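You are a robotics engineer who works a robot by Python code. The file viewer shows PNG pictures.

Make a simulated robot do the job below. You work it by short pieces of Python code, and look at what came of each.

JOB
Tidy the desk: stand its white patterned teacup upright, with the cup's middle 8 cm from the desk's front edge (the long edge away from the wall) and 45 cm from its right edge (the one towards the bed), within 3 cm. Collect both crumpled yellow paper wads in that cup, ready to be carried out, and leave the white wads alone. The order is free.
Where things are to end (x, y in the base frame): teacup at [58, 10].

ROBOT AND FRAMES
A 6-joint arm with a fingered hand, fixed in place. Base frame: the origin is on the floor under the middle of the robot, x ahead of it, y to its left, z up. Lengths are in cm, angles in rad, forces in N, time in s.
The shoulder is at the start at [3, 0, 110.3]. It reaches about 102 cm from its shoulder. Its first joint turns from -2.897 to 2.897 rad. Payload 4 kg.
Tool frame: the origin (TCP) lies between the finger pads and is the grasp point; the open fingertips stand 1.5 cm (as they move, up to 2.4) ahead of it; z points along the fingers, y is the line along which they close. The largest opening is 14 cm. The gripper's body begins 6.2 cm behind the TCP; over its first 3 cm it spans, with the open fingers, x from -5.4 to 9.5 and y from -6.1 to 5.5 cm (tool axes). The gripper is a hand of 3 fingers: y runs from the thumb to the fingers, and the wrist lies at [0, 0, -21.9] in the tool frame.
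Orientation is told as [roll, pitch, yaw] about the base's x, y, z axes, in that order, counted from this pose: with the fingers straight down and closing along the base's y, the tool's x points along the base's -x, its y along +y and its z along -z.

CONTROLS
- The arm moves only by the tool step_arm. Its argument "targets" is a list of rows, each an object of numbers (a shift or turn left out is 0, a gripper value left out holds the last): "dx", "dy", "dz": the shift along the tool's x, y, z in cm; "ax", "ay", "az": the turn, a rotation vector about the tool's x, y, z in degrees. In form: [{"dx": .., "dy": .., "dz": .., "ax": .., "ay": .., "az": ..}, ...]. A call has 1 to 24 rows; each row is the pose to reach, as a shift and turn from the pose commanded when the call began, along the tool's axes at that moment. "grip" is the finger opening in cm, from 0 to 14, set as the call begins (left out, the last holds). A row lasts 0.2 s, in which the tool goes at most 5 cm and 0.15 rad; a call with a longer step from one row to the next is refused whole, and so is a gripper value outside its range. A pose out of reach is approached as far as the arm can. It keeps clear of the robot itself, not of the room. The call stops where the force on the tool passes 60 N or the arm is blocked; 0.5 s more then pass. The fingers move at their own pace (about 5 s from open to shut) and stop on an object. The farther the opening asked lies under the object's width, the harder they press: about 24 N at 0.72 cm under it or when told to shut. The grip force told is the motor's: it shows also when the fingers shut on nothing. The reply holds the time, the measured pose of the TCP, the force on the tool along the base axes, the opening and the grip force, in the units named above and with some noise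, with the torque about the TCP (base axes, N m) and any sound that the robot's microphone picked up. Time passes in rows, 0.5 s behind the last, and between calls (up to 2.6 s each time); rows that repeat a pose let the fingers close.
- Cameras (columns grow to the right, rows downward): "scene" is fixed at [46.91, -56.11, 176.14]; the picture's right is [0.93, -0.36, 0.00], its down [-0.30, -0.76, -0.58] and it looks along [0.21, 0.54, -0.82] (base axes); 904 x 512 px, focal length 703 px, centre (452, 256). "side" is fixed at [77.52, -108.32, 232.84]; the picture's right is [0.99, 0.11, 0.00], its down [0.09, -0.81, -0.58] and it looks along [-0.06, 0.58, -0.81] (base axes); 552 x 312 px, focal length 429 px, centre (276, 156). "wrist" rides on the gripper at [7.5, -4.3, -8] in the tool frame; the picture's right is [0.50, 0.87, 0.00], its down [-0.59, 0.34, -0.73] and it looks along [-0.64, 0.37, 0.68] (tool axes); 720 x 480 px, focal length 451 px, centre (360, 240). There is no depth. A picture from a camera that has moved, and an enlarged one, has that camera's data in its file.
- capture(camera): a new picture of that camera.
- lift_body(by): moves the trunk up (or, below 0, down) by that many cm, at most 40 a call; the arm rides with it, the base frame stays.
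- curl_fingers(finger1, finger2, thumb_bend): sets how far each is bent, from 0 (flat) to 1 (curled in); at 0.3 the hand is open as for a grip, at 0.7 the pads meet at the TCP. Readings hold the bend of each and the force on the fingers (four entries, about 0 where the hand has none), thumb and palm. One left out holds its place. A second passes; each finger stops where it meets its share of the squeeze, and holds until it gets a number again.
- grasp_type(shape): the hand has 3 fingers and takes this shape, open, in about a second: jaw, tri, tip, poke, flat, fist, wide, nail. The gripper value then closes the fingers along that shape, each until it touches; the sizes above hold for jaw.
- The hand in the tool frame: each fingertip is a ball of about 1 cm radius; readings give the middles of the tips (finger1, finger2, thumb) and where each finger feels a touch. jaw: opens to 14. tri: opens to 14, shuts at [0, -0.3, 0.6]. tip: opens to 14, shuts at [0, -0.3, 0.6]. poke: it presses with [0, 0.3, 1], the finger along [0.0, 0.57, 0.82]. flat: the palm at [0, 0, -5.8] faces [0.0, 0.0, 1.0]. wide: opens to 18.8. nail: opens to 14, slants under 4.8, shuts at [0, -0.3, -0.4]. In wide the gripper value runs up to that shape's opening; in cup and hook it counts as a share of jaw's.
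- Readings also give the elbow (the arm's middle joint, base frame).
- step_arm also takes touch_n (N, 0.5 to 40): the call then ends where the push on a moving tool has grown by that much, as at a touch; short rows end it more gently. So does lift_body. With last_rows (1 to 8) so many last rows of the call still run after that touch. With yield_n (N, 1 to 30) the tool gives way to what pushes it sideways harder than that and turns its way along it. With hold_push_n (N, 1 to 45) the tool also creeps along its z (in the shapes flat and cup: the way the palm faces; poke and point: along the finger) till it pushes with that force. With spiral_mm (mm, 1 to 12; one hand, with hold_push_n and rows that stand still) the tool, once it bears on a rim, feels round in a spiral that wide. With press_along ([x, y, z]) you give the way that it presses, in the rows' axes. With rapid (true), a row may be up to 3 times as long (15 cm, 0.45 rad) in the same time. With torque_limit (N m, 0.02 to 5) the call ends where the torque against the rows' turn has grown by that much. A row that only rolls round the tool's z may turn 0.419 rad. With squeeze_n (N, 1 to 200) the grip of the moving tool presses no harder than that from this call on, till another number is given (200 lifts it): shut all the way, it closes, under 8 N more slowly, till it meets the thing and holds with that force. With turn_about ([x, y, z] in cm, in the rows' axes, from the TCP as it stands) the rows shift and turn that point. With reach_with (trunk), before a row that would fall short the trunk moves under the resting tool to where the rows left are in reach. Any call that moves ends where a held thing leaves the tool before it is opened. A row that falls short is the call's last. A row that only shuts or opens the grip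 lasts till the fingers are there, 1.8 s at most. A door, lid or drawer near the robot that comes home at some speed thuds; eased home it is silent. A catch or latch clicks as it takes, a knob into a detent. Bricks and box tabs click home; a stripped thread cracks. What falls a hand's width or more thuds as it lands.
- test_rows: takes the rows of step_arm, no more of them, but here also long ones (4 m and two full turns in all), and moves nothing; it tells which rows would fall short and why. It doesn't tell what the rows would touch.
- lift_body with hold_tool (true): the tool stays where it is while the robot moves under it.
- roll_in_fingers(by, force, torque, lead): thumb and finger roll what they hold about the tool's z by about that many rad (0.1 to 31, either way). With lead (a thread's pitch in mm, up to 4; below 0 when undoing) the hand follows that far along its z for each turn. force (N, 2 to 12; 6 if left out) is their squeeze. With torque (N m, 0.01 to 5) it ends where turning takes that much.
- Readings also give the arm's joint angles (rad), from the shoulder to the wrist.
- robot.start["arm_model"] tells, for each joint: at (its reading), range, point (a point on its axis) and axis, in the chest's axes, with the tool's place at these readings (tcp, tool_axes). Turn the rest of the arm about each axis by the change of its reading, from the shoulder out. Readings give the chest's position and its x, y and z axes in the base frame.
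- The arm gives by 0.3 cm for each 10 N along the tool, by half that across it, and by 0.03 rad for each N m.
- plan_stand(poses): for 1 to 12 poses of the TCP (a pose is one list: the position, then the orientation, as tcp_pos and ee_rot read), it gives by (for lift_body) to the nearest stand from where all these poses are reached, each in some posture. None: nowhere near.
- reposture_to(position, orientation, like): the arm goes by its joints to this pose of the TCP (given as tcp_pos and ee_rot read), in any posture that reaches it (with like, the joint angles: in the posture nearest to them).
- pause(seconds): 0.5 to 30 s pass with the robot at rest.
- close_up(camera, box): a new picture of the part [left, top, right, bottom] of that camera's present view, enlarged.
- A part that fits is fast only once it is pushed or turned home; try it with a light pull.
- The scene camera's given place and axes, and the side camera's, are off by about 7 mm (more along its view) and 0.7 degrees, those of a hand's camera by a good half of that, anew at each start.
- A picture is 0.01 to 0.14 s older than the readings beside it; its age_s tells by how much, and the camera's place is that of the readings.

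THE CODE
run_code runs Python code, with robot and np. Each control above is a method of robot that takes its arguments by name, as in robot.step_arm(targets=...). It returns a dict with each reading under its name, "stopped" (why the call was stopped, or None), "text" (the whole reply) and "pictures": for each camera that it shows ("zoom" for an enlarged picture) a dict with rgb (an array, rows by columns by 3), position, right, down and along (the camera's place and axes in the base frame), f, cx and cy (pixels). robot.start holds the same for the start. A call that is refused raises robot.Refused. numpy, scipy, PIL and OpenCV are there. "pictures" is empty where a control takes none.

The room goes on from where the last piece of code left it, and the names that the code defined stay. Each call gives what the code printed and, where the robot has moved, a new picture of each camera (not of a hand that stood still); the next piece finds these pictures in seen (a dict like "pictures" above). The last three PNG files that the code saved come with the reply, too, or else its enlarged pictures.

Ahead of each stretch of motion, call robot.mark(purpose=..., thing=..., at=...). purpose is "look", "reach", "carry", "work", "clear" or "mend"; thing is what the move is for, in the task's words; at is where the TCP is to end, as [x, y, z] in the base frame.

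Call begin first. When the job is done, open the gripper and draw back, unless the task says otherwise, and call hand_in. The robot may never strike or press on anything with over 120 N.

Request:
begin()

```text
The code runs in /workdir/runs/start0.
t: 0.0
tcp_pos: [46.56, 10.5, 112.03]
ee_rot: [0.0, 0.001, -0.002]
wrist_force: [-0.3, -0.4, 0.6]
moment: [0.03, 0.05, -0.03]
gripper_width: 13.99
grip_force: 0.1
shape: jaw
bend: [0.3, 0.3, 0.3]
finger forces: [0.0, 0.1, 0.0, 0.1, 0.1, 0.0]
fingertips: [[7.02, 4.03, 0.56], [-7.03, 4.03, 0.6], [-0.03, -7.96, 0.55]]
joint angles: [-0.236, 0.101, 0.0, 1.957, 0.0, 1.571, -1.335]
elbow: [6.63, 0.93, 146.59]
trunk travel left (down, up): [-10.2, 48.8]
chest position: [0.09, 0.06, 110.29]
chest axes: [[1.0, -0.0002, -0.0002], [0.0002, 1.0, -0.0001], [0.0002, 0.0001, 1.0]]
at 0 s; pictures: scene, wrist, side
```

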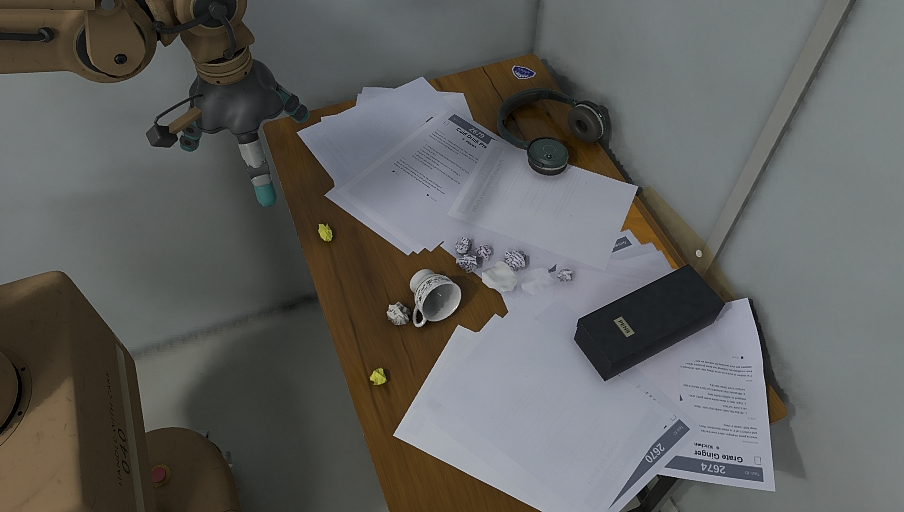

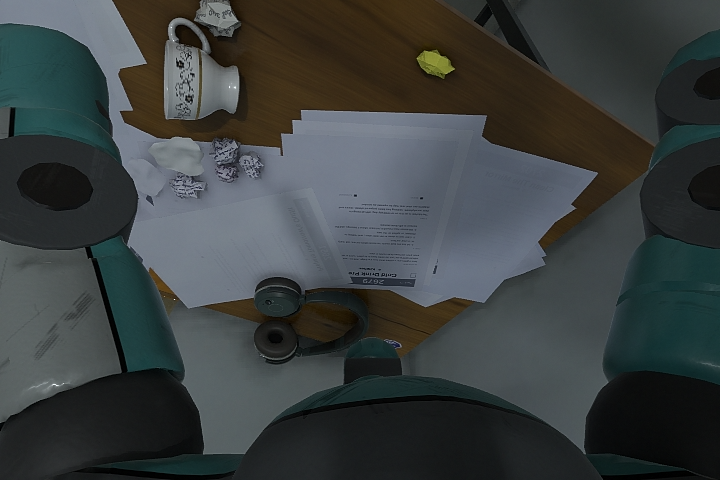

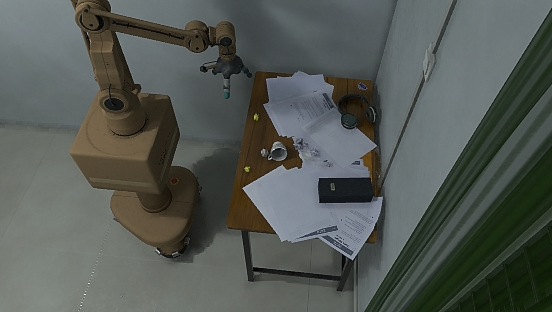

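```python
import numpy as np, json
from PIL import Image
print(robot.start.keys())
print(robot.start['arm_model'])
for k,p in robot.start['pictures'].items():
    print(k,{a:b for a,b in p.items() if a!='rgb'})
z1=robot.close_up(camera='scene',box=[370,250,490,340])
z2=robot.close_up(camera='wrist',box=[130,0,310,135])
z3=robot.close_up(camera='side',box=[235,125,315,185])
for i,z in enumerate([z1,z2,z3]):
    p=z['pictures']['zoom']
    print({a:b for a,b in p.items() if a!='rgb'},p['rgb'].shape)
    Image.fromarray(p['rgb']).save(f'z{i+1}.png')
```

```text
dict_keys(['stopped', 'text', 't', 'tcp_pos', 'ee_rot', 'wrist_force', 'moment', 'gripper_width', 'grip_force', 'shape', 'bend', 'finger forces', 'fingertips', 'joint angles', 'elbow', 'trunk travel left (down, up)', 'chest position', 'chest axes', 'pictures', 'arm_model'])
{'at': [-0.23597, 0.10123, 0.0, 1.95599, -0.00017, 1.5708, -1.33465], 'range': [[-2.86234, 2.86234], [-0.90757, 1.46608], [0.0, 0.0], [0.48869, 2.9147], [-2.86234, 2.86234], [-2.00713, 2.00713], [-3.00197, 3.00197]], 'point': [[2.98, -0.01, -16.54], [2.98, -0.01, 0.03], [4.05, 0.25, 10.89], [6.55, 0.85, 36.24], [36.83, 8.13, 23.62], [46.55, 10.47, 23.62], [46.56, 10.47, 17.12]], 'axis': [[0.0002, 0.0001, -1.0], [0.0, 0.0, 0.0], [0.0, 0.0, 0.0], [0.0, 0.0, 0.0], [0.9723, 0.2338, 0.0002], [-0.2338, 0.9723, 0.0], [0.0002, 0.0, -1.0]], 'slides': [False, False, False, False, False, False, False], 'tcp': [46.56, 10.47, 1.72], 'tool_axes': [[-1.0, 0.0002, -0.0002], [0.0002, 1.0, 0.0], [0.0002, 0.0, -1.0]]}
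scene {'position': array([ 46.91, -56.11, 176.14]), 'right': array([ 0.9312, -0.3644,  0.    ]), 'down': array([-0.2977, -0.7606, -0.5769]), 'along': array([ 0.2103,  0.5373, -0.8168]), 'f': 703.4, 'cx': 452.0, 'cy': 256.0, 'age_s': 0.019}
wrist {'position': array([ 39.17,   6.26, 119.9 ]), 'right': array([-5.003e-01,  8.659e-01,  8.000e-04]), 'down': array([0.5874, 0.3387, 0.735 ]), 'along': array([ 0.6362,  0.3682, -0.6781]), 'f': 451.3, 'cx': 360.0, 'cy': 240.0, 'age_s': 0.024}
side {'position': array([  77.52, -108.32,  232.84]), 'right': array([0.9943, 0.1062, 0.    ]), 'down': array([ 0.0866, -0.8101, -0.5799]), 'along': array([-0.0616,  0.5767, -0.8147]), 'f': 428.6, 'cx': 276.0, 'cy': 156.0, 'age_s': 0.027}
{'position': array([ 46.91, -56.11, 176.14]), 'right': array([ 0.9312, -0.3644,  0.    ]), 'down': array([-0.2977, -0.7606, -0.5769]), 'along': array([ 0.2103,  0.5373, -0.8168]), 'f': 4001.3, 'cx': 577.2, 'cy': 34.1, 'age_s': 0.019} (512, 904, 3)
{'position': array([ 39.17,   6.26, 119.9 ]), 'right': array([-5.003e-01,  8.659e-01,  8.000e-04]), 'down': array([0.5874, 0.3387, 0.735 ]), 'along': array([ 0.6362,  0.3682, -0.6781]), 'f': 1604.6, 'cx': 857.8, 'cy': 853.3, 'age_s': 0.024} (480, 720, 3)
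{'position': array([  77.52, -108.32,  232.84]), 'right': array([0.9943, 0.1062, 0.    ]), 'down': array([ 0.0866, -0.8101, -0.5799]), 'along': array([-0.0616,  0.5767, -0.8147]), 'f': 2228.8, 'cx': 281.2, 'cy': 161.2, 'age_s': 0.027} (312, 552, 3)
at 0 s; pictures: z1.png, z2.png, z3.png
```

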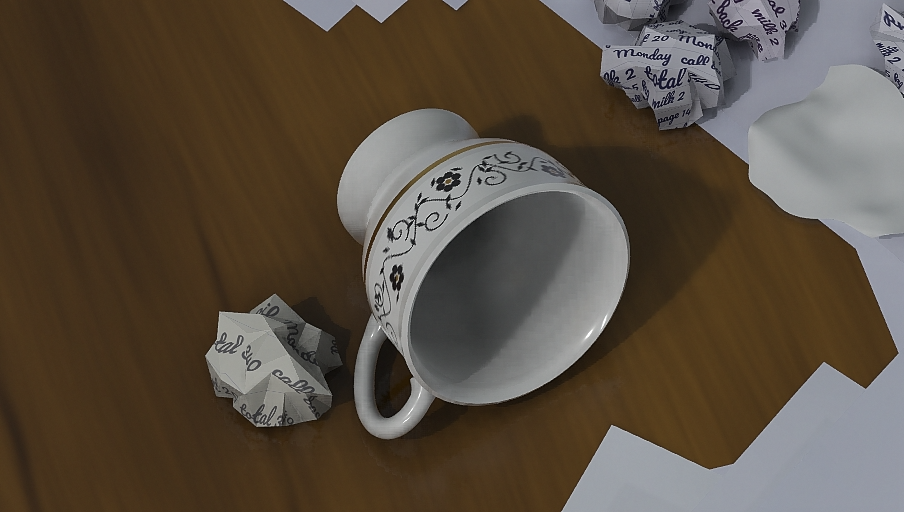

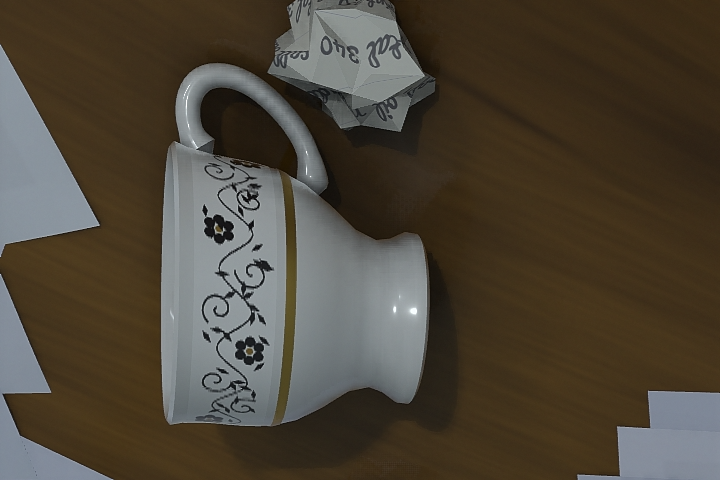

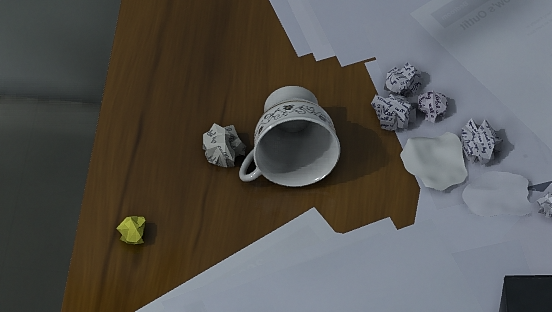

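```python
S=robot.start['pictures']
Z1,Z2,Z3=[z['pictures']['zoom'] for z in (z1,z2,z3)]
def ray(p,u,v):
    d=p['along']+p['right']*(u-p['cx'])/p['f']+p['down']*(v-p['cy'])/p['f']
    return np.array(p['position'],float),d/np.linalg.norm(d)
def proj(p,X):
    X=np.asarray(X,float)-p['position']
    z=X@p['along']
    return np.stack([p['cx']+p['f']*(X@p['right'])/z,p['cy']+p['f']*(X@p['down'])/z],-1)
def tri(obs):
    A=np.zeros((3,3));b=np.zeros(3);R=[ray(*o) for o in obs]
    for o,d in R:
        M=np.eye(3)-np.outer(d,d);A+=M;b+=M@o
    X=np.linalg.solve(A,b)
    return X,[round(float(np.linalg.norm(np.cross(X-o,d))),2) for o,d in R]
def onz(p,u,v,z):
    o,d=ray(p,u,v);return o+d*(z-o[2])/d[2]
np.set_printoptions(precision=3,suppress=True)
sc,wr,sd=S['scene'],S['wrist'],S['side']
print('yellow1',tri([(sc,325,232),(wr,435,64),(sd,256,117)]))
print('yellow2',tri([(sc,378,377),(sd,247,169)]))
print('white',tri([(sc,398,314),(wr,217,17),(sd,265,152)]))
print('desk corner',tri([(sc,263,124),(wr,655,148),(sd,256,71)]))
print('paper corner',tri([(sc,297,132),(wr,598,173)]))
print('paper corner',tri([(sc,324,195),(wr,487,115),(sd,263,105)]))
print('paper corner',tri([(Z1,612,425),(Z2,100,226),(Z3,314,207)]))
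print('paper corner',tri([(Z1,824,362),(Z2,51,392),(Z3,390,217)]))
print('paper corner',tri([(sc,638,186),(wr,188,308),(sd,377,146)]))
print('sticker',tri([(sc,523,72),(wr,391,345),(sd,363,86)]))
zs=[]
for cam,box in [('scene',[250,60,560,300]),('wrist',[280,0,700,300]),('side',[215,55,400,265])]:
    p=robot.close_up(camera=cam,box=box)['pictures']['zoom'];zs.append(p)
    Image.fromarray(p['rgb']).save(f'a_{cam}.png')
```

```text
yellow1 (array([53.668, 23.3  , 76.544]), [0.67, 0.07, 0.61])
yellow2 (array([53.816, -8.263, 78.95 ]), [0.71, 0.71])
white (array([60.361,  3.103, 76.215]), [0.98, 0.08, 0.93])
desk corner (array([49.419, 54.496, 75.488]), [0.25, 1.25, 1.31])
paper corner (array([54.99 , 49.204, 76.111]), [0.12, 0.12])
paper corner (array([55.882, 32.39 , 75.489]), [0.5, 0.06, 0.5])
paper corner (array([68.943, -1.946, 75.067]), [0.83, 0.18, 0.68])
paper corner (array([75.489, -2.207, 74.942]), [0.81, 0.15, 0.68])
paper corner (array([111.268,  13.135,  75.309]), [0.63, 0.18, 0.52])
sticker (array([105.303,  51.53 ,  74.512]), [0.63, 0.07, 0.58])
at 0 s; pictures: a_scene.png, a_wrist.png, a_side.png
```

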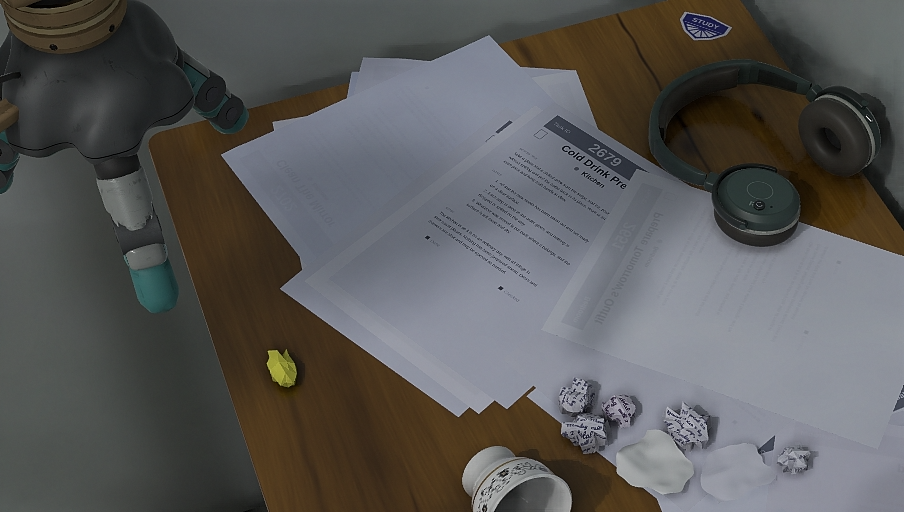

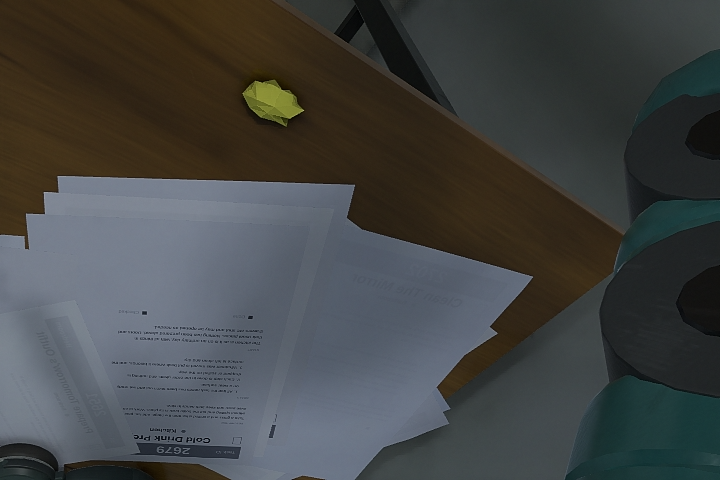

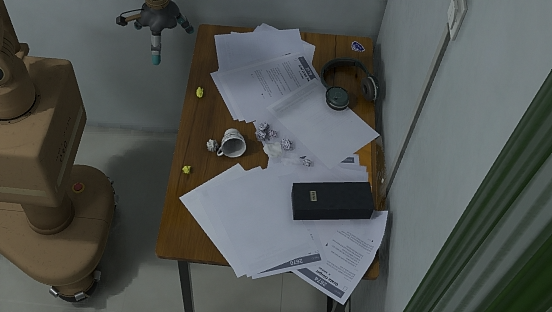

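```python
def zoom(cam,box,name=None):
    p=robot.close_up(camera=cam,box=box)['pictures']['zoom']
    if name: Image.fromarray(p['rgb']).save(name)
    return p
H1=zoom('scene',[130,50,330,215],'h1.png')
H2=zoom('side',[190,45,270,105],'h2.png')
D1=zoom('side',[215,160,330,245],'d1.png')
```

```text
at 0 s; pictures: h1.png, h2.png, d1.png
```

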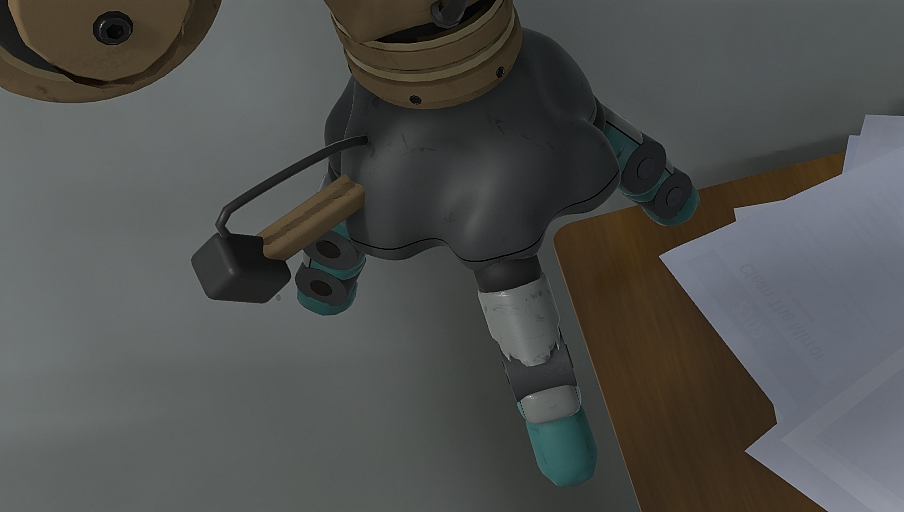

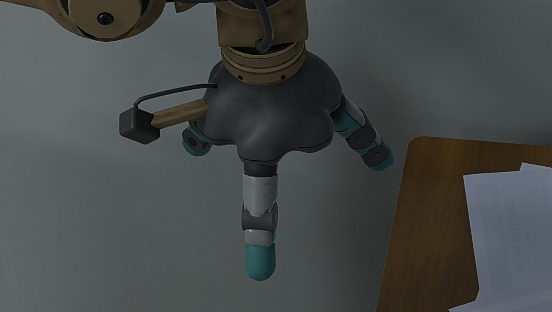

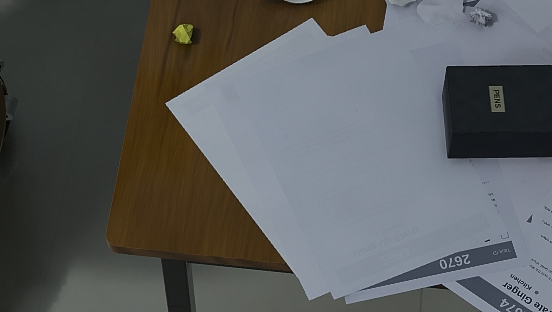

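```python
Y1s=zoom('scene',[285,207,365,257],'y1s.png')
Y2s=zoom('scene',[338,352,418,402],'y2s.png')
Y1w=zoom('wrist',[390,34,480,94],'y1w.png')
for p in (Y1s,Y2s,Y1w): print(p['f'],p['cx'],p['cy'])
```

```text
7202.3 1752.5 501.8
7202.3 1209.8 -983.0
3610.4 -240.0 1648.0
at 0 s; pictures: y1s.png, y2s.png, y1w.png
```

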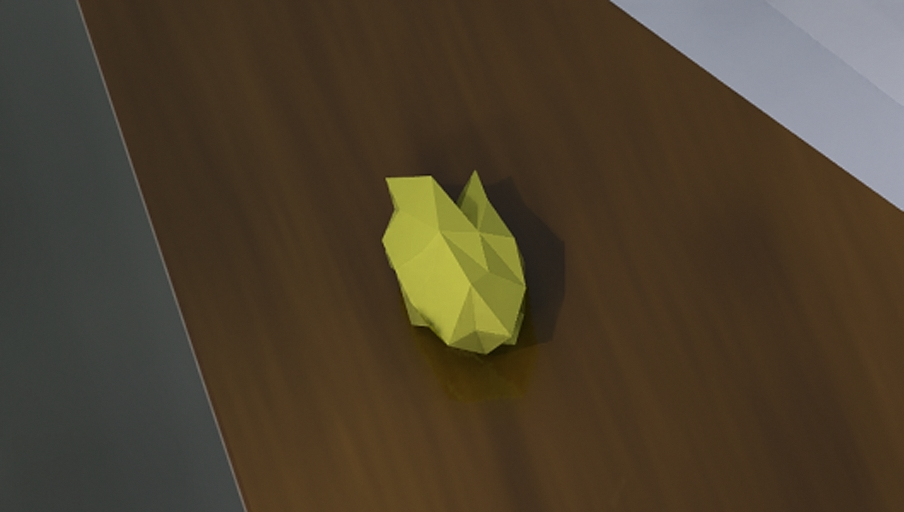

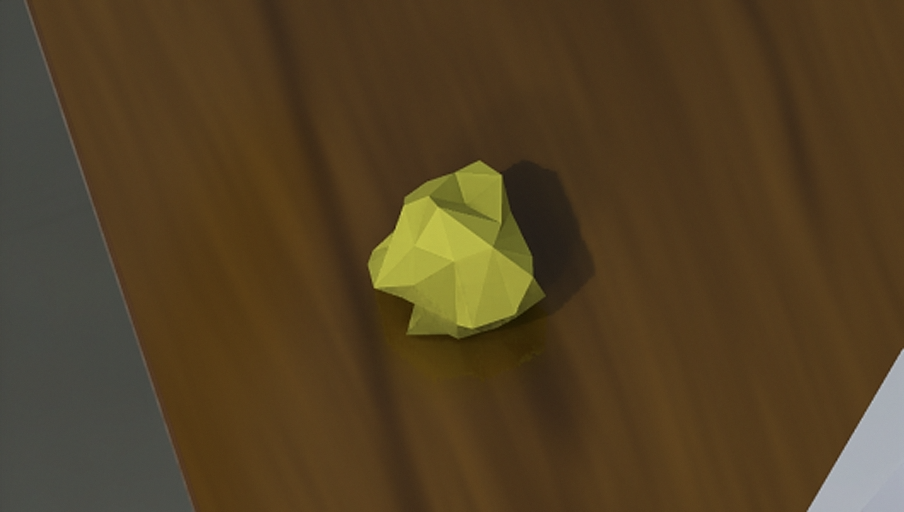

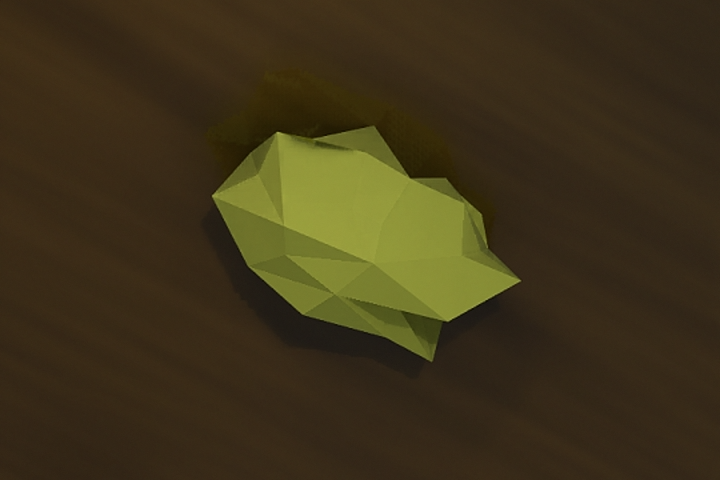

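```python
from scipy.optimize import least_squares
from scipy.spatial.transform import Rotation as Rot
As,Aw,Ad=zs
R0=np.diag([-1.,1,-1])
def Rof(rpy): return Rot.from_euler('xyz',rpy).as_matrix()@R0
def rpyof(R): return Rot.from_matrix(R@R0.T).as_euler('xyz')
def camname(p):
    if np.linalg.norm(p['position']-sc['position'])<.1: return 'scene'
    if np.linalg.norm(p['position']-sd['position'])<.1: return 'side'
    return 'wrist'
def corr(p,C=None):
    C=CC if C is None else C
    c=C[camname(p)]
    B=np.stack([p['right'],p['down'],p['along']],1)
    B2=B@Rot.from_rotvec(c[3:]).as_matrix()
    q=dict(p);q['position']=p['position']+B@c[:3];q['right'],q['down'],q['along']=B2.T
    return q
pts=[([(As,222,155),(Aw,533,277),(H2,463,175),(H1,659,256)],1),
([(As,280,289),(Aw,355,185),(H2,448,309),(H1,745,451)],1),
([(Z1,327,31),(Z2,648,391),(Z3,300,57)],1),
([(Z1,381,23),(Z2,617,427),(Z3,317,61)],1),
([(Z1,457,10),(Z2,577,475),(Z3,342,66)],1),
([(Z1,612,425),(Z2,100,226),(Z3,314,207)],1),
([(Z1,824,362),(Z2,51,392),(Z3,390,217)],1),
([(sc,638,186),(wr,188,308),(Ad,380,135)],1),
([(As,705,26),(Ad,358,46)],1),
([(sc,393,435),(D1,166,103)],1),
([(sc,775,491),(Ad,343,304)],1),
([(As,489,36),(wr,484,303),(Ad,299,29)],1),
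([(Y1s,386,178),(Y1w,521,281)],0),
([(Y1s,475,170),(Y1w,432,362)],0),
([(Y1s,432,176),(Y1w,448,321)],0),
([(Y1s,441,232),(Y1w,373,263)],0),
([(Y1s,480,233),(Y1w,335,294)],0),
([(Y1s,447,346),(Y1w,278,132)],0),
]
P0=np.array(robot.start['tcp_pos']);Rs=Rof(robot.start['ee_rot'])
tips=[P0+Rs@np.array(t) for t in robot.start['fingertips']]
known=[(tips[2],H1,566,457),(tips[2],H2,260,265),(tips[1],H1,671,198),(tips[1],H2,379,157),(tips[0],H1,326,287),(tips[0],H2,195,142)]
edge=[(Y1s,78,0),(Y1s,246,511),(Y2s,27,0),(Y2s,196,511),(Aw,283,5),(Aw,618,240),(D1,151,0),(D1,109,230)]
def unpack(x): return {'scene':x[:6],'side':x[6:12],'wrist':x[12:18]}
def res(x):
    C=unpack(x);zt=x[18];r=[]
    for k,s in (('scene',1),('side',1),('wrist',.55)):
        r+=list(C[k][:3]/(np.array([.45,.45,.8])*s))+list(C[k][3:]/(0.008*s))
    for i,(obs,pl) in enumerate(pts):
        X=x[19+3*i:22+3*i]
        for p,u,v in obs: r+=list((proj(corr(p,C),X)-[u,v])/(1.0 if p['f']<3500 else 2))
        if pl: r.append((X[2]-zt-0.1)/0.12)
    for X,p,u,v in known: r+=list((proj(corr(p,C),X)-[u,v])/(p['f']/450))
    for p,u,v in edge: r.append((onz(corr(p,C),u,v,zt)[0]-50)/0.8)
    return np.array(r)
x0=np.r_[np.zeros(18),75,np.concatenate([tri(o)[0] for o,_ in pts])]
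sol=least_squares(res,x0,loss='soft_l1');CC=unpack(sol.x);print(CC,sol.x[18]);print(sol.x[19:].reshape(-1,3));print(np.round(sol.fun,1))
print([onz(corr(p),u,v,sol.x[18]) for p,u,v in edge])
print(onz(corr(D1),120,248,75),onz(corr(D1),280,265,75))
```

```text
{'scene': array([ 0.003,  0.109,  1.941,  0.004,  0.   , -0.001]), 'side': array([-0.11 ,  0.07 , -0.213, -0.005,  0.001, -0.003]), 'wrist': array([-0.095, -0.036,  0.031,  0.003, -0.   , -0.001])} 74.47030674435914
[[ 55.434  50.5    74.583]
 [ 56.201  32.63   74.584]
 [ 66.191  14.07   74.499]
 [ 67.837  13.736  74.555]
 [ 70.151  13.326  74.59 ]
 [ 69.205  -2.043  74.588]
 [ 75.704  -2.305  74.515]
 [111.661  13.271  74.612]
 [105.18   50.657  74.571]
 [ 53.384 -15.916  74.567]
 [100.814 -43.25   74.598]
 [ 84.455  57.116  74.57 ]
 [ 53.357  25.593  75.545]
 [ 54.871  25.369  75.35 ]
 [ 54.07   24.886  76.099]
 [ 53.883  23.533  76.239]
 [ 54.524  23.449  76.021]
 [ 53.398  21.815  75.368]]
[ 0.   0.2  2.4  0.5  0.  -0.1 -0.2  0.2 -0.3 -0.6  0.2 -0.4 -0.4 -0.1
  0.1  0.8 -0.1 -0.3 -0.8 -0.2  0.1  0.1  0.4  0.1  0.2  0.3  0.1 -0.1
 -0.2 -0.  -0.1  0.5  0.2 -0.3  0.1  0.1  0.2  0.2 -0.1  0.2 -1.1 -0.4
 -0.6  0.3 -0.2 -0.  -0.1 -0.2 -0.2 -0.1 -0.1 -0.1  0.1  0.   0.   0.4
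  0.2  0.1 -0.1  0.  -0.2  0.4 -0.2  0.1 -0.1  0.2 -0.1  0.2 -0.2 -0.2
 -0.5  0.5  0.7  0.7 -0.1  0.  -0.1  0.4 -0.  -0.1  0.   0.4  0.   0.2
 -0.1 -0.2  0.  -0.  -0.6 -0.   0.9  1.   0.2  0.1 -0.2 -0.2 -0.4 -0.4
 -0.5 -0.  -0.   0.   0.   0.   0.1 -0.2 -0.  -0.2 -0.1  0.3  0.   0.2
 -0.1  0.2  0.   0.1 -0.   0.   0.   0.   0.2 -0.3 -0.  -0.2 -0.1 -0.7
 -0.5 -0.  -0.4  0.7 -0.8  0.3 -0.1  0.4 -0.   0.3 -0.8 -0.8 -0.8 -0.8
 -1.  -0.2 -0.8 -0.5]
[array([49.346, 32.416, 74.47 ]), array([49.333, 20.351, 74.47 ]), array([49.364,  0.416, 74.47 ]), array([49.366, -8.702, 74.47 ]), array([49.204, 20.857, 74.47 ]), array([49.844, 53.21 , 74.47 ]), array([49.325, -1.552, 74.47 ]), array([ 49.605, -32.735,  74.47 ])]
[ 51.277 -35.007  75.   ] [ 68.971 -35.098  75.   ]
at 0 s; pictures: none, as the robot has not moved
```

```python
import cv2
cZ1,cZ2,cZ3=corr(Z1),corr(Z2),corr(Z3)
def axis(az,el): return np.array([np.cos(az)*np.cos(el),np.sin(az)*np.cos(el),np.sin(el)])
def circ(c,a,r,n=360):
    u=np.cross(a,[0.01,0.013,1]);u/=np.linalg.norm(u);v=np.cross(a,u);t=np.linspace(0,2*np.pi,n)
    return c+r*(np.outer(np.cos(t),u)+np.outer(np.sin(t),v))
def dpoly(P,q):
    A,B=P[:-1],P[1:];d=B-A;t=np.clip(((q-A)*d).sum(1)/((d*d).sum(1)+1e-12),0,1)
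    return np.min(np.linalg.norm(A+d*t[:,None]-q,axis=1))
rim=[(cZ1,q) for q in [(540,184),(598,195),(629,255),(611,320),(560,376),(480,404),(432,392),(404,335),(412,285),(460,221)]]+[(cZ2,q) for q in [(174,142),(169,422),(161,290)]]+[(cZ3,q) for q in [(339,150),(297,186),(254,152),(297,118)]]
foot=[(cZ1,q) for q in [(430,108),(380,126),(345,168),(337,205),(348,232),(465,120)]]+[(cZ2,q) for q in [(414,233),(409,403),(429,300)]]+[(cZ3,q) for q in [(290,86),(266,101),(315,96)]]
def cres(x):
    c=x[:3];a=axis(x[3],x[4]);Rr,Rf,H=x[5:8]
    C1=circ(c,a,Rr);C2=circ(c-H*a,a,Rf)
    return [dpoly(proj(p,C1),np.array(q)) for p,q in rim]+[dpoly(proj(p,C2),np.array(q)) for p,q in foot]
c0,_=tri([(cZ1,517,294),(cZ2,171,282),(cZ3,297,152)])
s=least_squares(cres,np.r_[c0,-1.1,0.2,4,2.5,7.5]);print(s.x,np.round(s.fun,1))
cr=s.x[:3];ca=axis(*s.x[3:5]);Rr,Rf,CH=s.x[5:8];cf=cr-CH*ca
print('rim',cr,'foot',cf,'axis',ca,np.degrees(s.x[3:5]))
print('lowest foot',circ(cf,ca,Rf)[:,2].min(),'lowest rim',circ(cr,ca,Rr)[:,2].min())
# profile from the wrist silhouette
for q in [(200,423),(240,425),(275,425),(300,418),(325,404),(345,392),(365,387),(385,394),(400,403),(250,162),(285,172),(310,188),(340,215),(360,234),(380,239),(405,233)]:
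    o,d=ray(cZ2,*q);n=np.cross(d,ca);r=abs((o-cf)@n)/np.linalg.norm(n)
    t=np.linalg.lstsq(np.stack([d,-ca],1),cf-o,rcond=None)[0];print(q,round(t[1],2),round(r,2))
print('handle',tri([(cZ1,385,428),(cZ2,208,76),(cZ3,244,177)]))
print('white',tri([(cZ1,273,362),(cZ2,350,55),(cZ3,223,145)]))
for nm,p in (('o1',cZ1),('o2',cZ2),('o3',cZ3)):
    im=p['rgb'].copy()
    for C in (circ(cr,ca,Rr),circ(cf,ca,Rf)): cv2.polylines(im,[proj(p,C).astype(np.int32)],True,(255,0,0),1)
    cv2.polylines(im,[proj(p,circ(np.array([58,10,74.5]),np.array([0,0,1.]),Rf)).astype(np.int32)],True,(0,255,0),1)
    Image.fromarray(im).save(nm+'.png')
```

```text
[67.383  0.698 78.563 -1.395  0.324  3.643  2.389  6.494] [0.2 0.1 0.  0.5 0.5 0.8 0.1 1.7 0.4 0.4 1.6 0.1 0.5 0.8 0.4 0.3 0.9 0.6
 0.4 0.  0.3 0.6 0.3 0.3 0.5 0.4 0.  0.4 0.2]
rim [67.383  0.698 78.563] foot [66.306  6.759 76.495] axis [ 0.166 -0.933  0.318] [-79.925  18.561]
lowest foot 74.23062972437076 lowest rim 75.10898745312436
(200, 423) 5.72 3.56
(240, 425) 4.66 3.5
(275, 425) 3.72 3.4
(300, 418) 3.04 3.14
(325, 404) 2.36 2.67
(345, 392) 1.81 2.27
(365, 387) 1.25 2.07
(385, 394) 0.68 2.2
(400, 403) 0.24 2.41
(250, 162) 4.55 3.5
(285, 172) 3.64 3.4
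(310, 188) 2.97 3.1
(340, 215) 2.13 2.52
(360, 234) 1.57 2.11
(380, 239) 1.01 2.06
(405, 233) 0.33 2.32
handle (array([62.933, -0.22 , 75.433]), [0.05, 0.03, 0.03])
white (array([60.649,  2.968, 75.361]), [0.08, 0.15, 0.07])
at 0 s; pictures: o1.png, o2.png, o3.png
```

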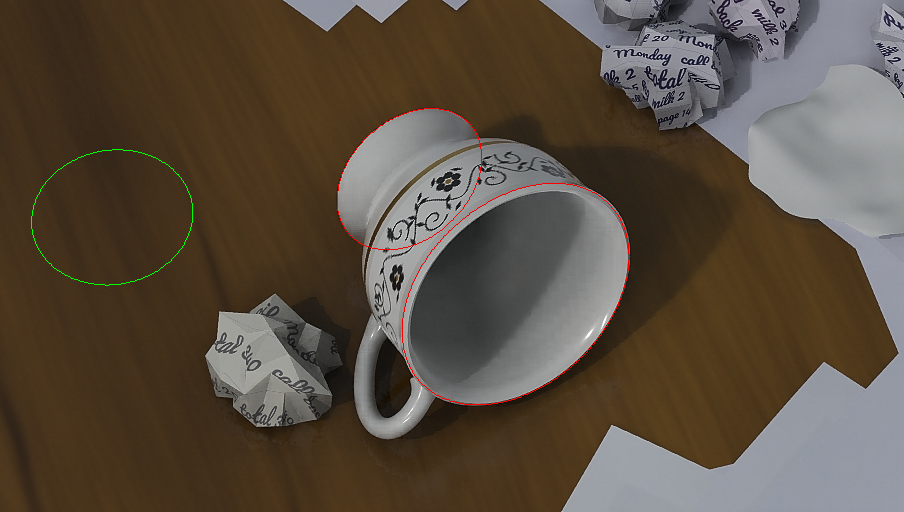

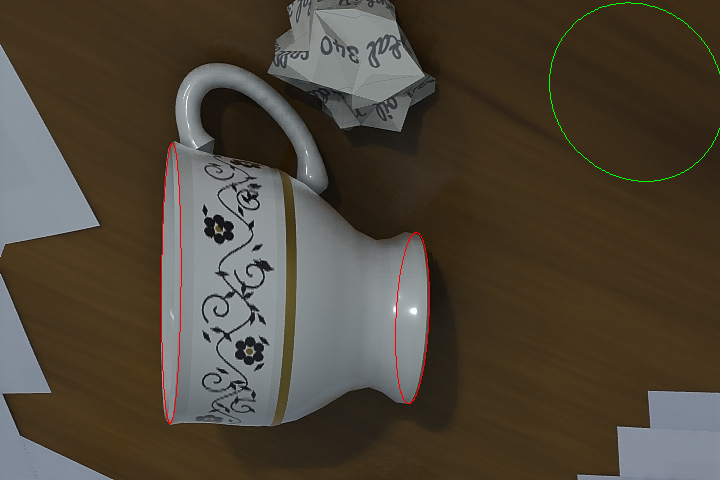

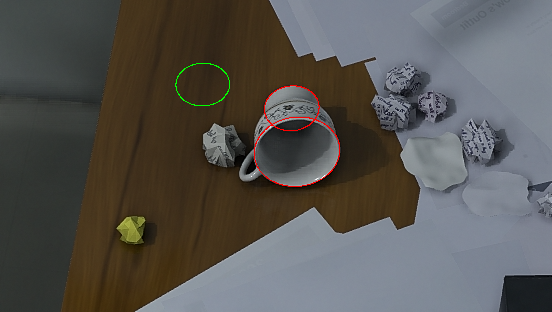

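```python
from scipy.spatial.transform import Slerp
from math import comb
last=robot.start
def pose(r=None):
    r=last if r is None else r
    return np.array(r['tcp_pos'],float),Rof(r['ee_rot'])
def rows_of(poses,base=None):
    p0,Rb=pose() if base is None else base
    out=[]
    for p,R in poses:
        d=Rb.T@(p-p0);a=np.degrees(Rot.from_matrix(Rb.T@R).as_rotvec())
        out.append(dict(zip(('dx','dy','dz','ax','ay','az'),[round(float(v),3) for v in np.r_[d,a]])))
    return out
def ease(t): return 0.5*t+0.5*(3*t*t-2*t**3)
def bez(P,t):
    n=len(P)-1;return sum(comb(n,i)*t**i*(1-t)**(n-i)*np.asarray(P[i],float) for i in range(n+1))
def steps(poses,base):
    L=[base]+list(poses)
    return max(np.linalg.norm(b[0]-a[0]) for a,b in zip(L,L[1:])),max(Rot.from_matrix(a[1].T@b[1]).magnitude() for a,b in zip(L,L[1:]))
def path(ctrl,R1,n,base=None,r0=0,r1=1):
    p0,Rb=pose() if base is None else base
    sl=Slerp([0,1],Rot.from_matrix([Rb,R1]));out=[]
    for i in range(1,n+1):
        t=ease(i/n);out.append((bez([p0]+list(ctrl),t),sl(np.clip((t-r0)/(r1-r0),0,1)).as_matrix()))
    return out
def go(poses,**kw):
    global last
    last=robot.step_arm(targets=rows_of(poses),**kw);print(last['text']);return last
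def grasp_pose(cf,ca,h=4.9,flare=4.5):
    e=np.cross([0,0,1.],ca);e/=np.linalg.norm(e);u=np.cross(ca,e)
    f=np.radians(flare);z=-(ca*np.cos(f)+u*np.sin(f));y=u*np.cos(f)-ca*np.sin(f);x=np.cross(y,z)
    return cf+h*ca+3.63*u-0.76*z,np.stack([x,y,z],1)
pg,Rg=grasp_pose(cf,ca);print(pg,Rg,rpyof(Rg))
pre=pg-6.5*Rg[:,2]
P1=path([pre-5*Rg[:,2]+[-2,0,8],pre],Rg,17,r1=0.92)
print(steps(P1,pose()))
for p,R in P1: print(p,p+R@[0,0,-21.9])
print(robot.test_rows(targets=rows_of(P1+[(pg,Rg),(pg+[0.5,0,5],Rg),(np.array([57.4,13.6,81]),Rof([-0.2,0,0.17]))]))['text'])
```

```text
[67.038  2.635 81.794] [[-0.985 -0.069 -0.161]
 [-0.175  0.386  0.906]
 [ 0.     0.92  -0.392]] [1.168 0.    0.176]
(np.float64(3.3546875212435174), 0.09425357162535235)
[ 47.936   9.269 110.819] [ 48.043   8.316 132.698]
[ 49.613   7.788 109.313] [ 49.836   5.631 131.105]
[ 51.503   6.149 107.57 ] [ 51.873   2.578 129.173]
[ 53.516   4.441 105.649] [ 54.066  -0.707 126.928]
[ 55.572   2.75  103.607] [ 56.333  -4.09  124.398]
[ 57.593   1.149 101.498] [ 58.596  -7.443 121.617]
[59.517 -0.299 99.37 ] [ 60.788 -10.649 118.628]
[61.289 -1.544 97.27 ] [ 62.849 -13.608 115.481]
[62.871 -2.555 95.235] [ 64.733 -16.237 112.234]
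[64.235 -3.314 93.3  ] [ 66.407 -18.478 108.95 ]
[65.37  -3.82  91.494] [ 67.849 -20.301 105.701]
[66.275 -4.089 89.838] [ 69.051 -21.7   102.557]
[66.962 -4.15  88.352] [ 70.018 -22.697  99.591]
[67.455 -4.044 87.049] [ 70.765 -23.336  96.872]
[67.782 -3.821 85.94 ] [ 71.307 -23.661  94.519]
[67.98  -3.538 85.035] [ 71.505 -23.378  93.613]
[68.085 -3.254 84.34 ] [ 71.61  -23.093  92.919]
would fall short: row 15, 16 (row 15: joint 5 at its end (1 is at the shoulder); short by 0.9 cm and 0.052 rad; another posture of the arm reaches the last pose; with reach_with the robot looks for a place from which the rows are in reach)
fingertips at the last pose, as now bent (base frame): [[49.9, 16.1, 79.6], [63.7, 18.5, 79.6], [58.8, 5.7, 82.0]]
at 0 s; pictures: scene, wrist, side
```

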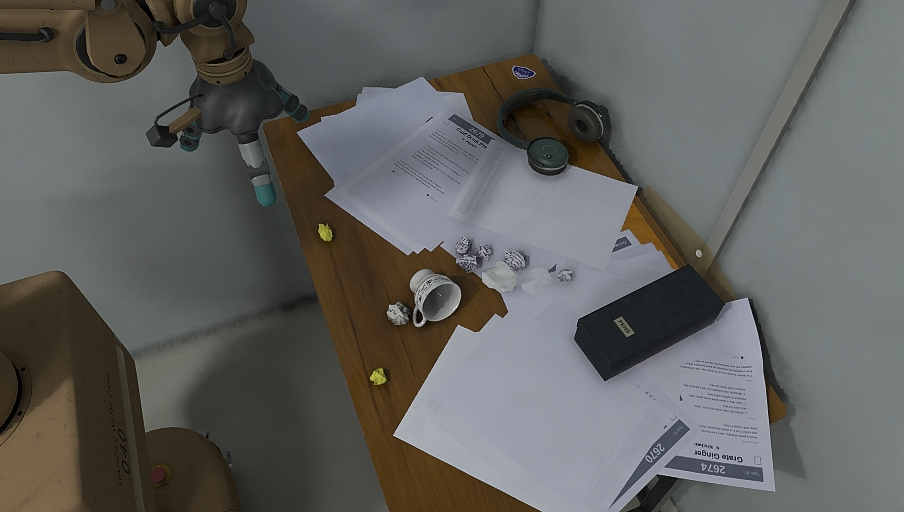

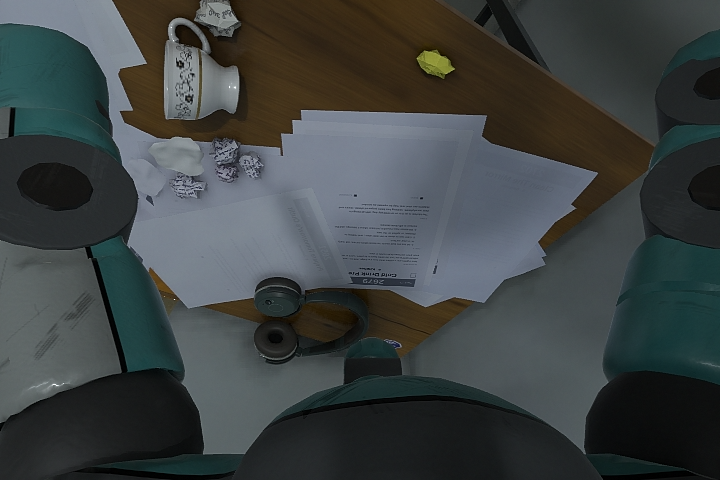

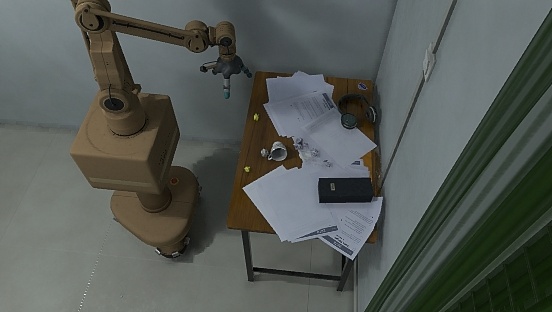

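```python
Rpre=Rof([1.15,0,0.06])
pre=pg-6.3*Rg[:,2]+[-0.3,0,0]
P1=path([pre-5*Rg[:,2]+[-2,0,8],pre],Rpre,17,r1=1)
t=robot.test_rows(targets=rows_of(P1+[(pg,Rg),(pg+[0.5,0,5],Rg),(np.array([57.4,13.6,81]),Rof([-0.2,0,0.17]))]));print(t['text'])
if 'would fall short: row' not in t['text']:
    robot.mark(purpose='reach',thing='white patterned teacup',at=[float(v) for v in pg])
    go(P1,grip=4.5)
```

```text
every row is in reach
fingertips at the last pose, as now bent (base frame): [[49.9, 16.1, 79.6], [63.7, 18.5, 79.6], [58.8, 5.7, 82.0]]
t: 3.8
tcp_pos: [67.8, -2.95, 84.17]
ee_rot: [1.15, -0.003, 0.062]
wrist_force: [0.9, -0.5, 0.5]
moment: [-0.02, -0.01, -0.03]
gripper_width: 4.43
grip_force: 0.0
shape: jaw
bend: [0.57, 0.57, 0.57]
finger forces: [0.0, 0.0, 0.0, 0.1, 0.0, 0.0]
fingertips: [[2.79, 1.55, 0.63], [-2.8, 1.56, 0.62], [0.06, -3.27, 0.46]]
joint angles: [0.335, 1.396, 0.0, 2.342, 1.121, 1.929, -1.744]
elbow: [36.69, -11.87, 116.71]
joints allow a turn about the tool's z of: [4.712, -1.222]
trunk travel left (down, up): [-10.2, 48.8]
chest position: [0.13, 0.04, 110.28]
chest axes: [[1.0, 0.0, -0.0006], [0.0, 1.0, 0.0001], [0.0006, -0.0001, 1.0]]
at 4 s; pictures: scene, wrist, side
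```

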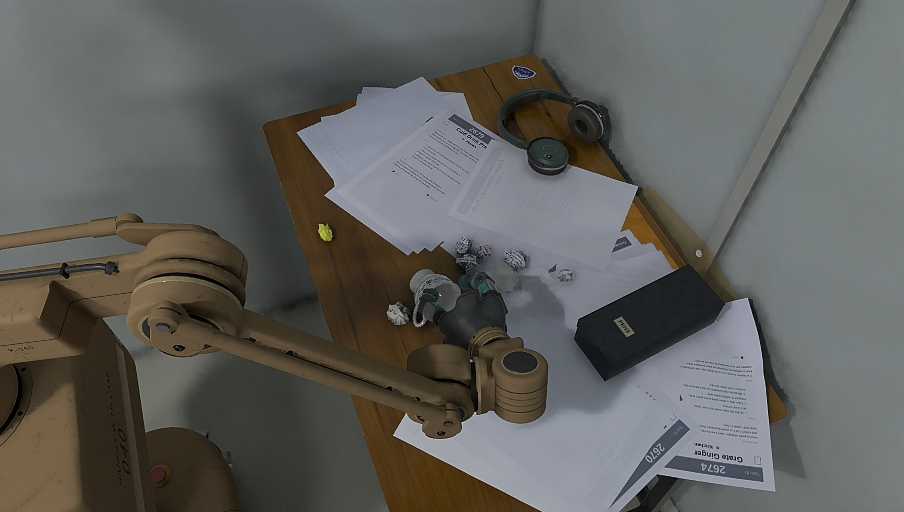

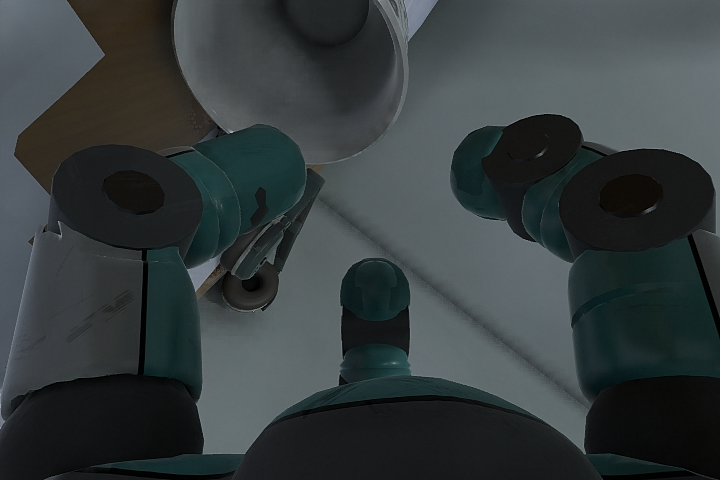

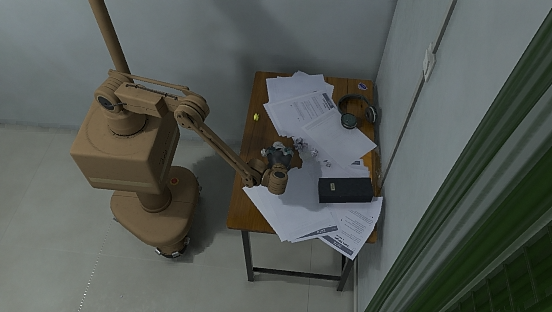

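```python
W1=robot.capture(camera='wrist')['pictures']['wrist'];r1=last
cW1=corr(W1)
def bright(im,g=0.6): return (255*(im/255.)**g).astype(np.uint8)
im=bright(W1['rgb']).copy()
cv2.polylines(im,[proj(cW1,circ(cr,ca,Rr)).astype(np.int32)],True,(255,0,0),1)
for X in sol.x[19:].reshape(-1,3)[[5,6]]: cv2.circle(im,tuple(int(v) for v in proj(cW1,X)),3,(0,255,0),1)
p,R=pose()
for tp in last['fingertips']:
    X=p+R@np.array(tp);cv2.circle(im,tuple(int(v) for v in proj(cW1,X)),int(451/((X-cW1['position'])@cW1['along'])),(255,255,0),1)
Image.fromarray(cv2.resize(im,None,fx=1.5,fy=1.5)).save('w1.png')
G1=zoom('scene',[380,240,540,350],'g1.png');G2=zoom('side',[240,130,320,190],'g2.png')
```

```text
at 4 s; pictures: w1.png, g1.png, g2.png
```

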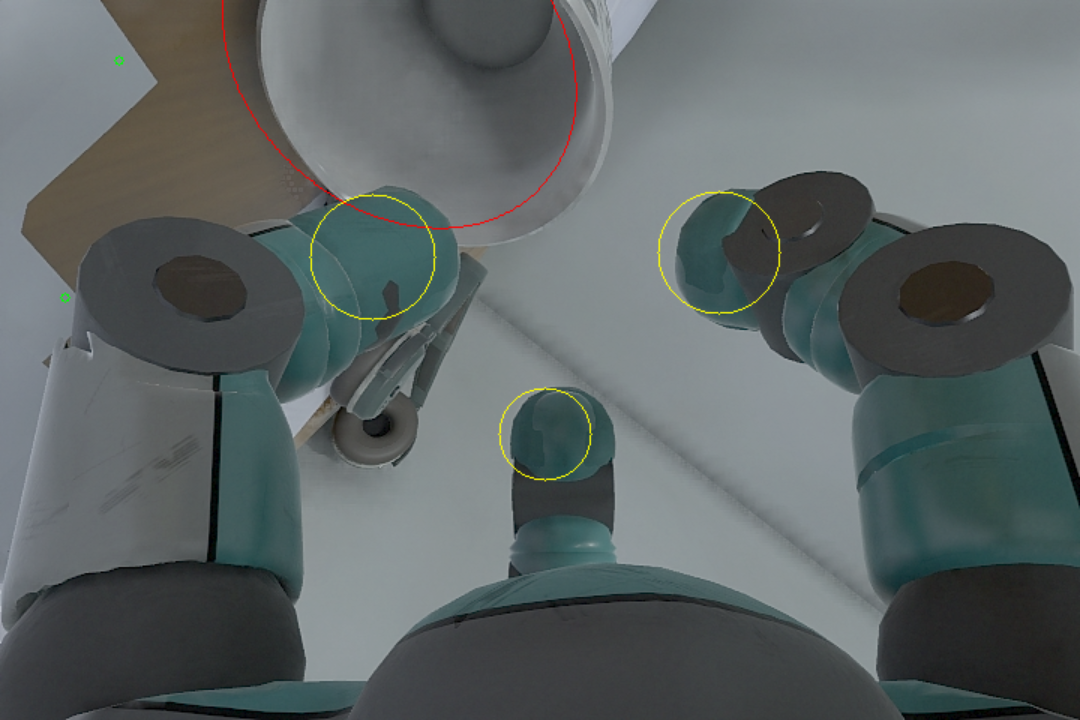

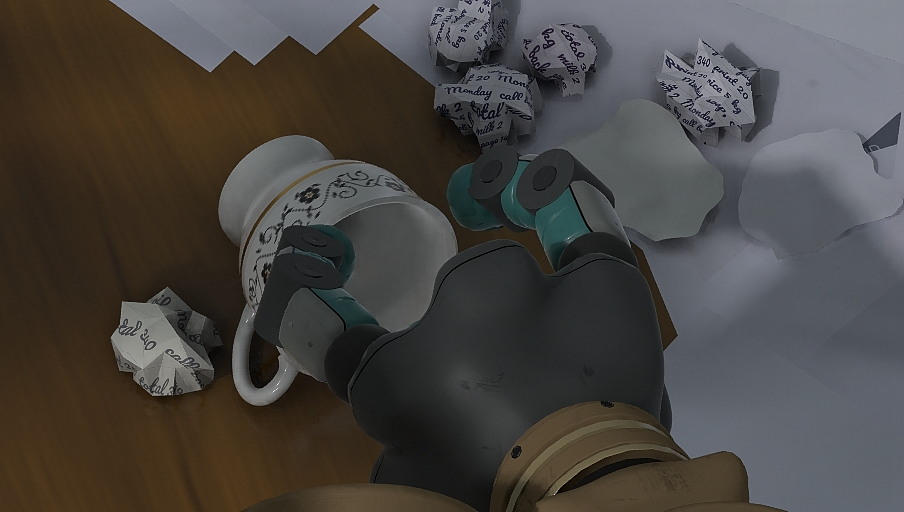

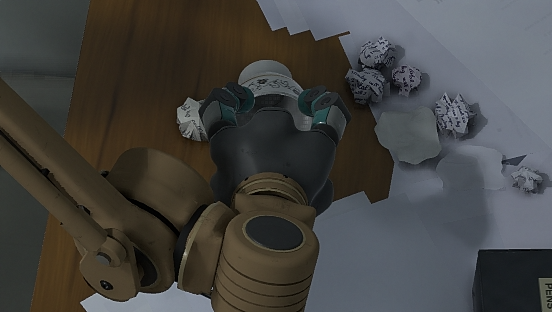

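```python
pts[5][0].append((W1,104.5,55))
pts.append(([(Z1,710,469),(W1,17,137),(Z3,334,232),(Z2,5,244)],1))
pts.append(([(Z1,733,464),(W1,14,154),(Z3,342,233)],1))
p,R=pose(r1)
t1=[p+R@np.array(t) for t in r1['fingertips']]
known2=[(t1[0],W1,492,172,4),(t1[1],W1,375,289,2),(t1[2],W1,264,166,4),(tips[1],wr,373,362,2),(t1[1],G1,483,193,8),(t1[0],G1,319,257,8),(t1[1],G2,312,102,4),(t1[0],G2,240,100,4)]+[(X,p_,u,v,p_['f']/450) for X,p_,u,v in known]
raw={id(cZ1):Z1,id(cZ2):Z2,id(cZ3):Z3}
rim2=[(raw[id(p_)],q) for p_,q in rim]+[(W1,q) for q in [(171,25),(177,63),(200,105),(320,165),(360,153),(395,120),(409,75),(404,35)]]
foot2=[(raw[id(p_)],q) for p_,q in foot]
def res2(x):
    C=unpack(x);zt=x[18];r=[];cache={}
    def cc(p):
        if id(p) not in cache: cache[id(p)]=corr(p,C)
        return cache[id(p)]
    for k,s_ in (('scene',1),('side',1),('wrist',.55)):
        r+=list(C[k][:3]/(np.array([.5,.5,1.0])*s_))+list(C[k][3:]/(0.008*s_))
    for i,(obs,pl) in enumerate(pts):
        X=x[27+3*i:30+3*i]
        for p,u,v in obs: r+=list((proj(cc(p),X)-[u,v])/(2.5 if p is W1 else 1.0 if p['f']<3500 else 2))
        if pl: r.append((X[2]-zt-0.05)/0.1)
    for X,p,u,v,sg in known2: r+=list((proj(cc(p),X)-[u,v])/sg)
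    for p,u,v in edge: r.append((onz(cc(p),u,v,zt)[0]-50)/1.2)
    c=x[19:22];a=axis(x[22],x[23]);C1=circ(c,a,x[24],120);C2=circ(c-x[26]*a,a,x[25],120)
    r+=[dpoly(proj(cc(p),C1),np.array(q))/2 for p,q in rim2]+[dpoly(proj(cc(p),C2),np.array(q))/2 for p,q in foot2]
    return np.array(r)
x0=np.r_[sol.x[:19],s.x,np.concatenate([tri([(corr(p_),u,v) for p_,u,v in o])[0] for o,_ in pts])]
sol2=least_squares(res2,x0,loss='soft_l1',x_scale='jac',max_nfev=60);CC=unpack(sol2.x);x=sol2.x
print(CC,x[18],x[19:27]);print(x[27:].reshape(-1,3));print(np.round(sol2.fun,1))
ZT=x[18];cr=x[19:22];ca=axis(*x[22:24]);Rr,Rf,CH=x[24:27];cf=cr-CH*ca
print([onz(corr(p_),u,v,ZT)[0].round(2) for p_,u,v in edge])
print('old',pg);pg,Rg=grasp_pose(cf,ca);print('new',pg,rpyof(Rg))
print('lowest foot',circ(cf,ca,Rf)[:,2].min())
```

```text
{'scene': array([-0.133,  0.097,  1.694,  0.002,  0.002,  0.002]), 'side': array([-0.104, -0.069, -0.142, -0.007,  0.   , -0.   ]), 'wrist': array([-0.443,  0.001, -0.359,  0.004, -0.004, -0.001])} 75.05549620489515 [67.183  0.11  79.1   -1.398  0.325  3.632  2.377  6.465]
[[ 55.45   49.639  75.12 ]
 [ 56.158  31.893  75.123]
 [ 66.042  13.412  75.049]
 [ 67.687  13.077  75.092]
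 [ 69.991  12.663  75.122]
 [ 69.001  -2.622  75.142]
 [ 75.472  -2.908  75.067]
 [111.298  12.463  75.137]
 [104.9    49.57   75.105]
 [ 53.223 -16.357  75.1  ]
 [100.351 -43.741  75.123]
 [ 84.32   56.088  75.101]
 [ 53.302  24.893  76.115]
 [ 54.808  24.668  75.914]
 [ 54.01   24.192  76.661]
 [ 53.82   22.849  76.799]
 [ 54.458  22.764  76.581]
 [ 53.332  21.142  75.937]
 [ 71.021  -4.951  75.081]
 [ 71.667  -5.038  75.109]]
[-0.3  0.2  1.7  0.2  0.2  0.3 -0.2 -0.1 -0.1 -0.8  0.  -0.  -1.6  0.
 -0.7  0.9 -1.  -0.2 -0.9 -0.1  0.3  0.3  0.5  0.3  0.2  0.4  0.1 -0.
 -0.2  0.1 -0.   0.5  0.3 -0.2  0.1  0.2  0.3  0.  -0.1  0.1 -1.3 -0.5
 -0.6  0.5 -0.3 -0.  -0.2 -0.4 -0.3 -0.1  0.1 -0.2  0.1 -0.  -0.1  0.4
  0.2  0.3 -0.3  0.1 -0.3  0.  -0.3 -0.3  0.2  0.4  0.3 -0.1 -0.   0.1
 -0.6 -0.3 -0.4  0.6  0.5  0.7 -0.3  0.  -0.2  0.3 -0.  -0.1 -0.   0.5
 -0.   0.4 -0.2 -0.3 -0.  -0.1 -0.5 -0.1  0.6  1.1  0.2  0.1 -0.2 -0.3
 -0.4 -0.4 -0.5 -0.  -0.   0.   0.   0.   0.1 -0.2 -0.  -0.2 -0.2  0.3
  0.   0.2 -0.1  0.2  0.   0.2  0.  -0.  -0.  -0.   0.2 -0.3 -0.  -0.3
 -0.3  0.1  0.3 -0.9  1.1 -0.  -0.3  0.1 -0.2 -0.7 -0.  -0.   0.2  0.6
  0.3  0.  -0.1 -0.6  0.3 -1.   1.   1.6 -1.1  2.  -0.7  0.5  0.2  0.2
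 -0.7  0.1  0.3 -0.   0.1 -1.1 -0.2 -0.2 -0.5  0.2 -0.6  0.1  0.   0.1
  0.2  0.1 -0.6 -0.6 -0.6 -0.7 -0.7 -0.1 -0.6 -0.5  0.   0.   0.1  0.2
  0.2  0.5  0.1  0.9  0.1  0.2  0.6  0.1  0.2  0.1  0.2  0.2  0.5  0.2
  0.1  0.2  0.7  0.1  0.4  0.1  0.4  0.2  0.2  0.   0.2  0.2  0.2  0.1
  0.1  0.2  0.1  0.   0.1]
[np.float64(49.33), np.float64(49.28), np.float64(49.24), np.float64(49.21), np.float64(49.16), np.float64(49.89), np.float64(49.24), np.float64(49.45)]
old [67.038  2.635 81.794]
new [66.849  2.025 82.339] [1.167 0.    0.172]
lowest foot 74.78345153097393
at 4 s; pictures: none, as the robot has not moved
```

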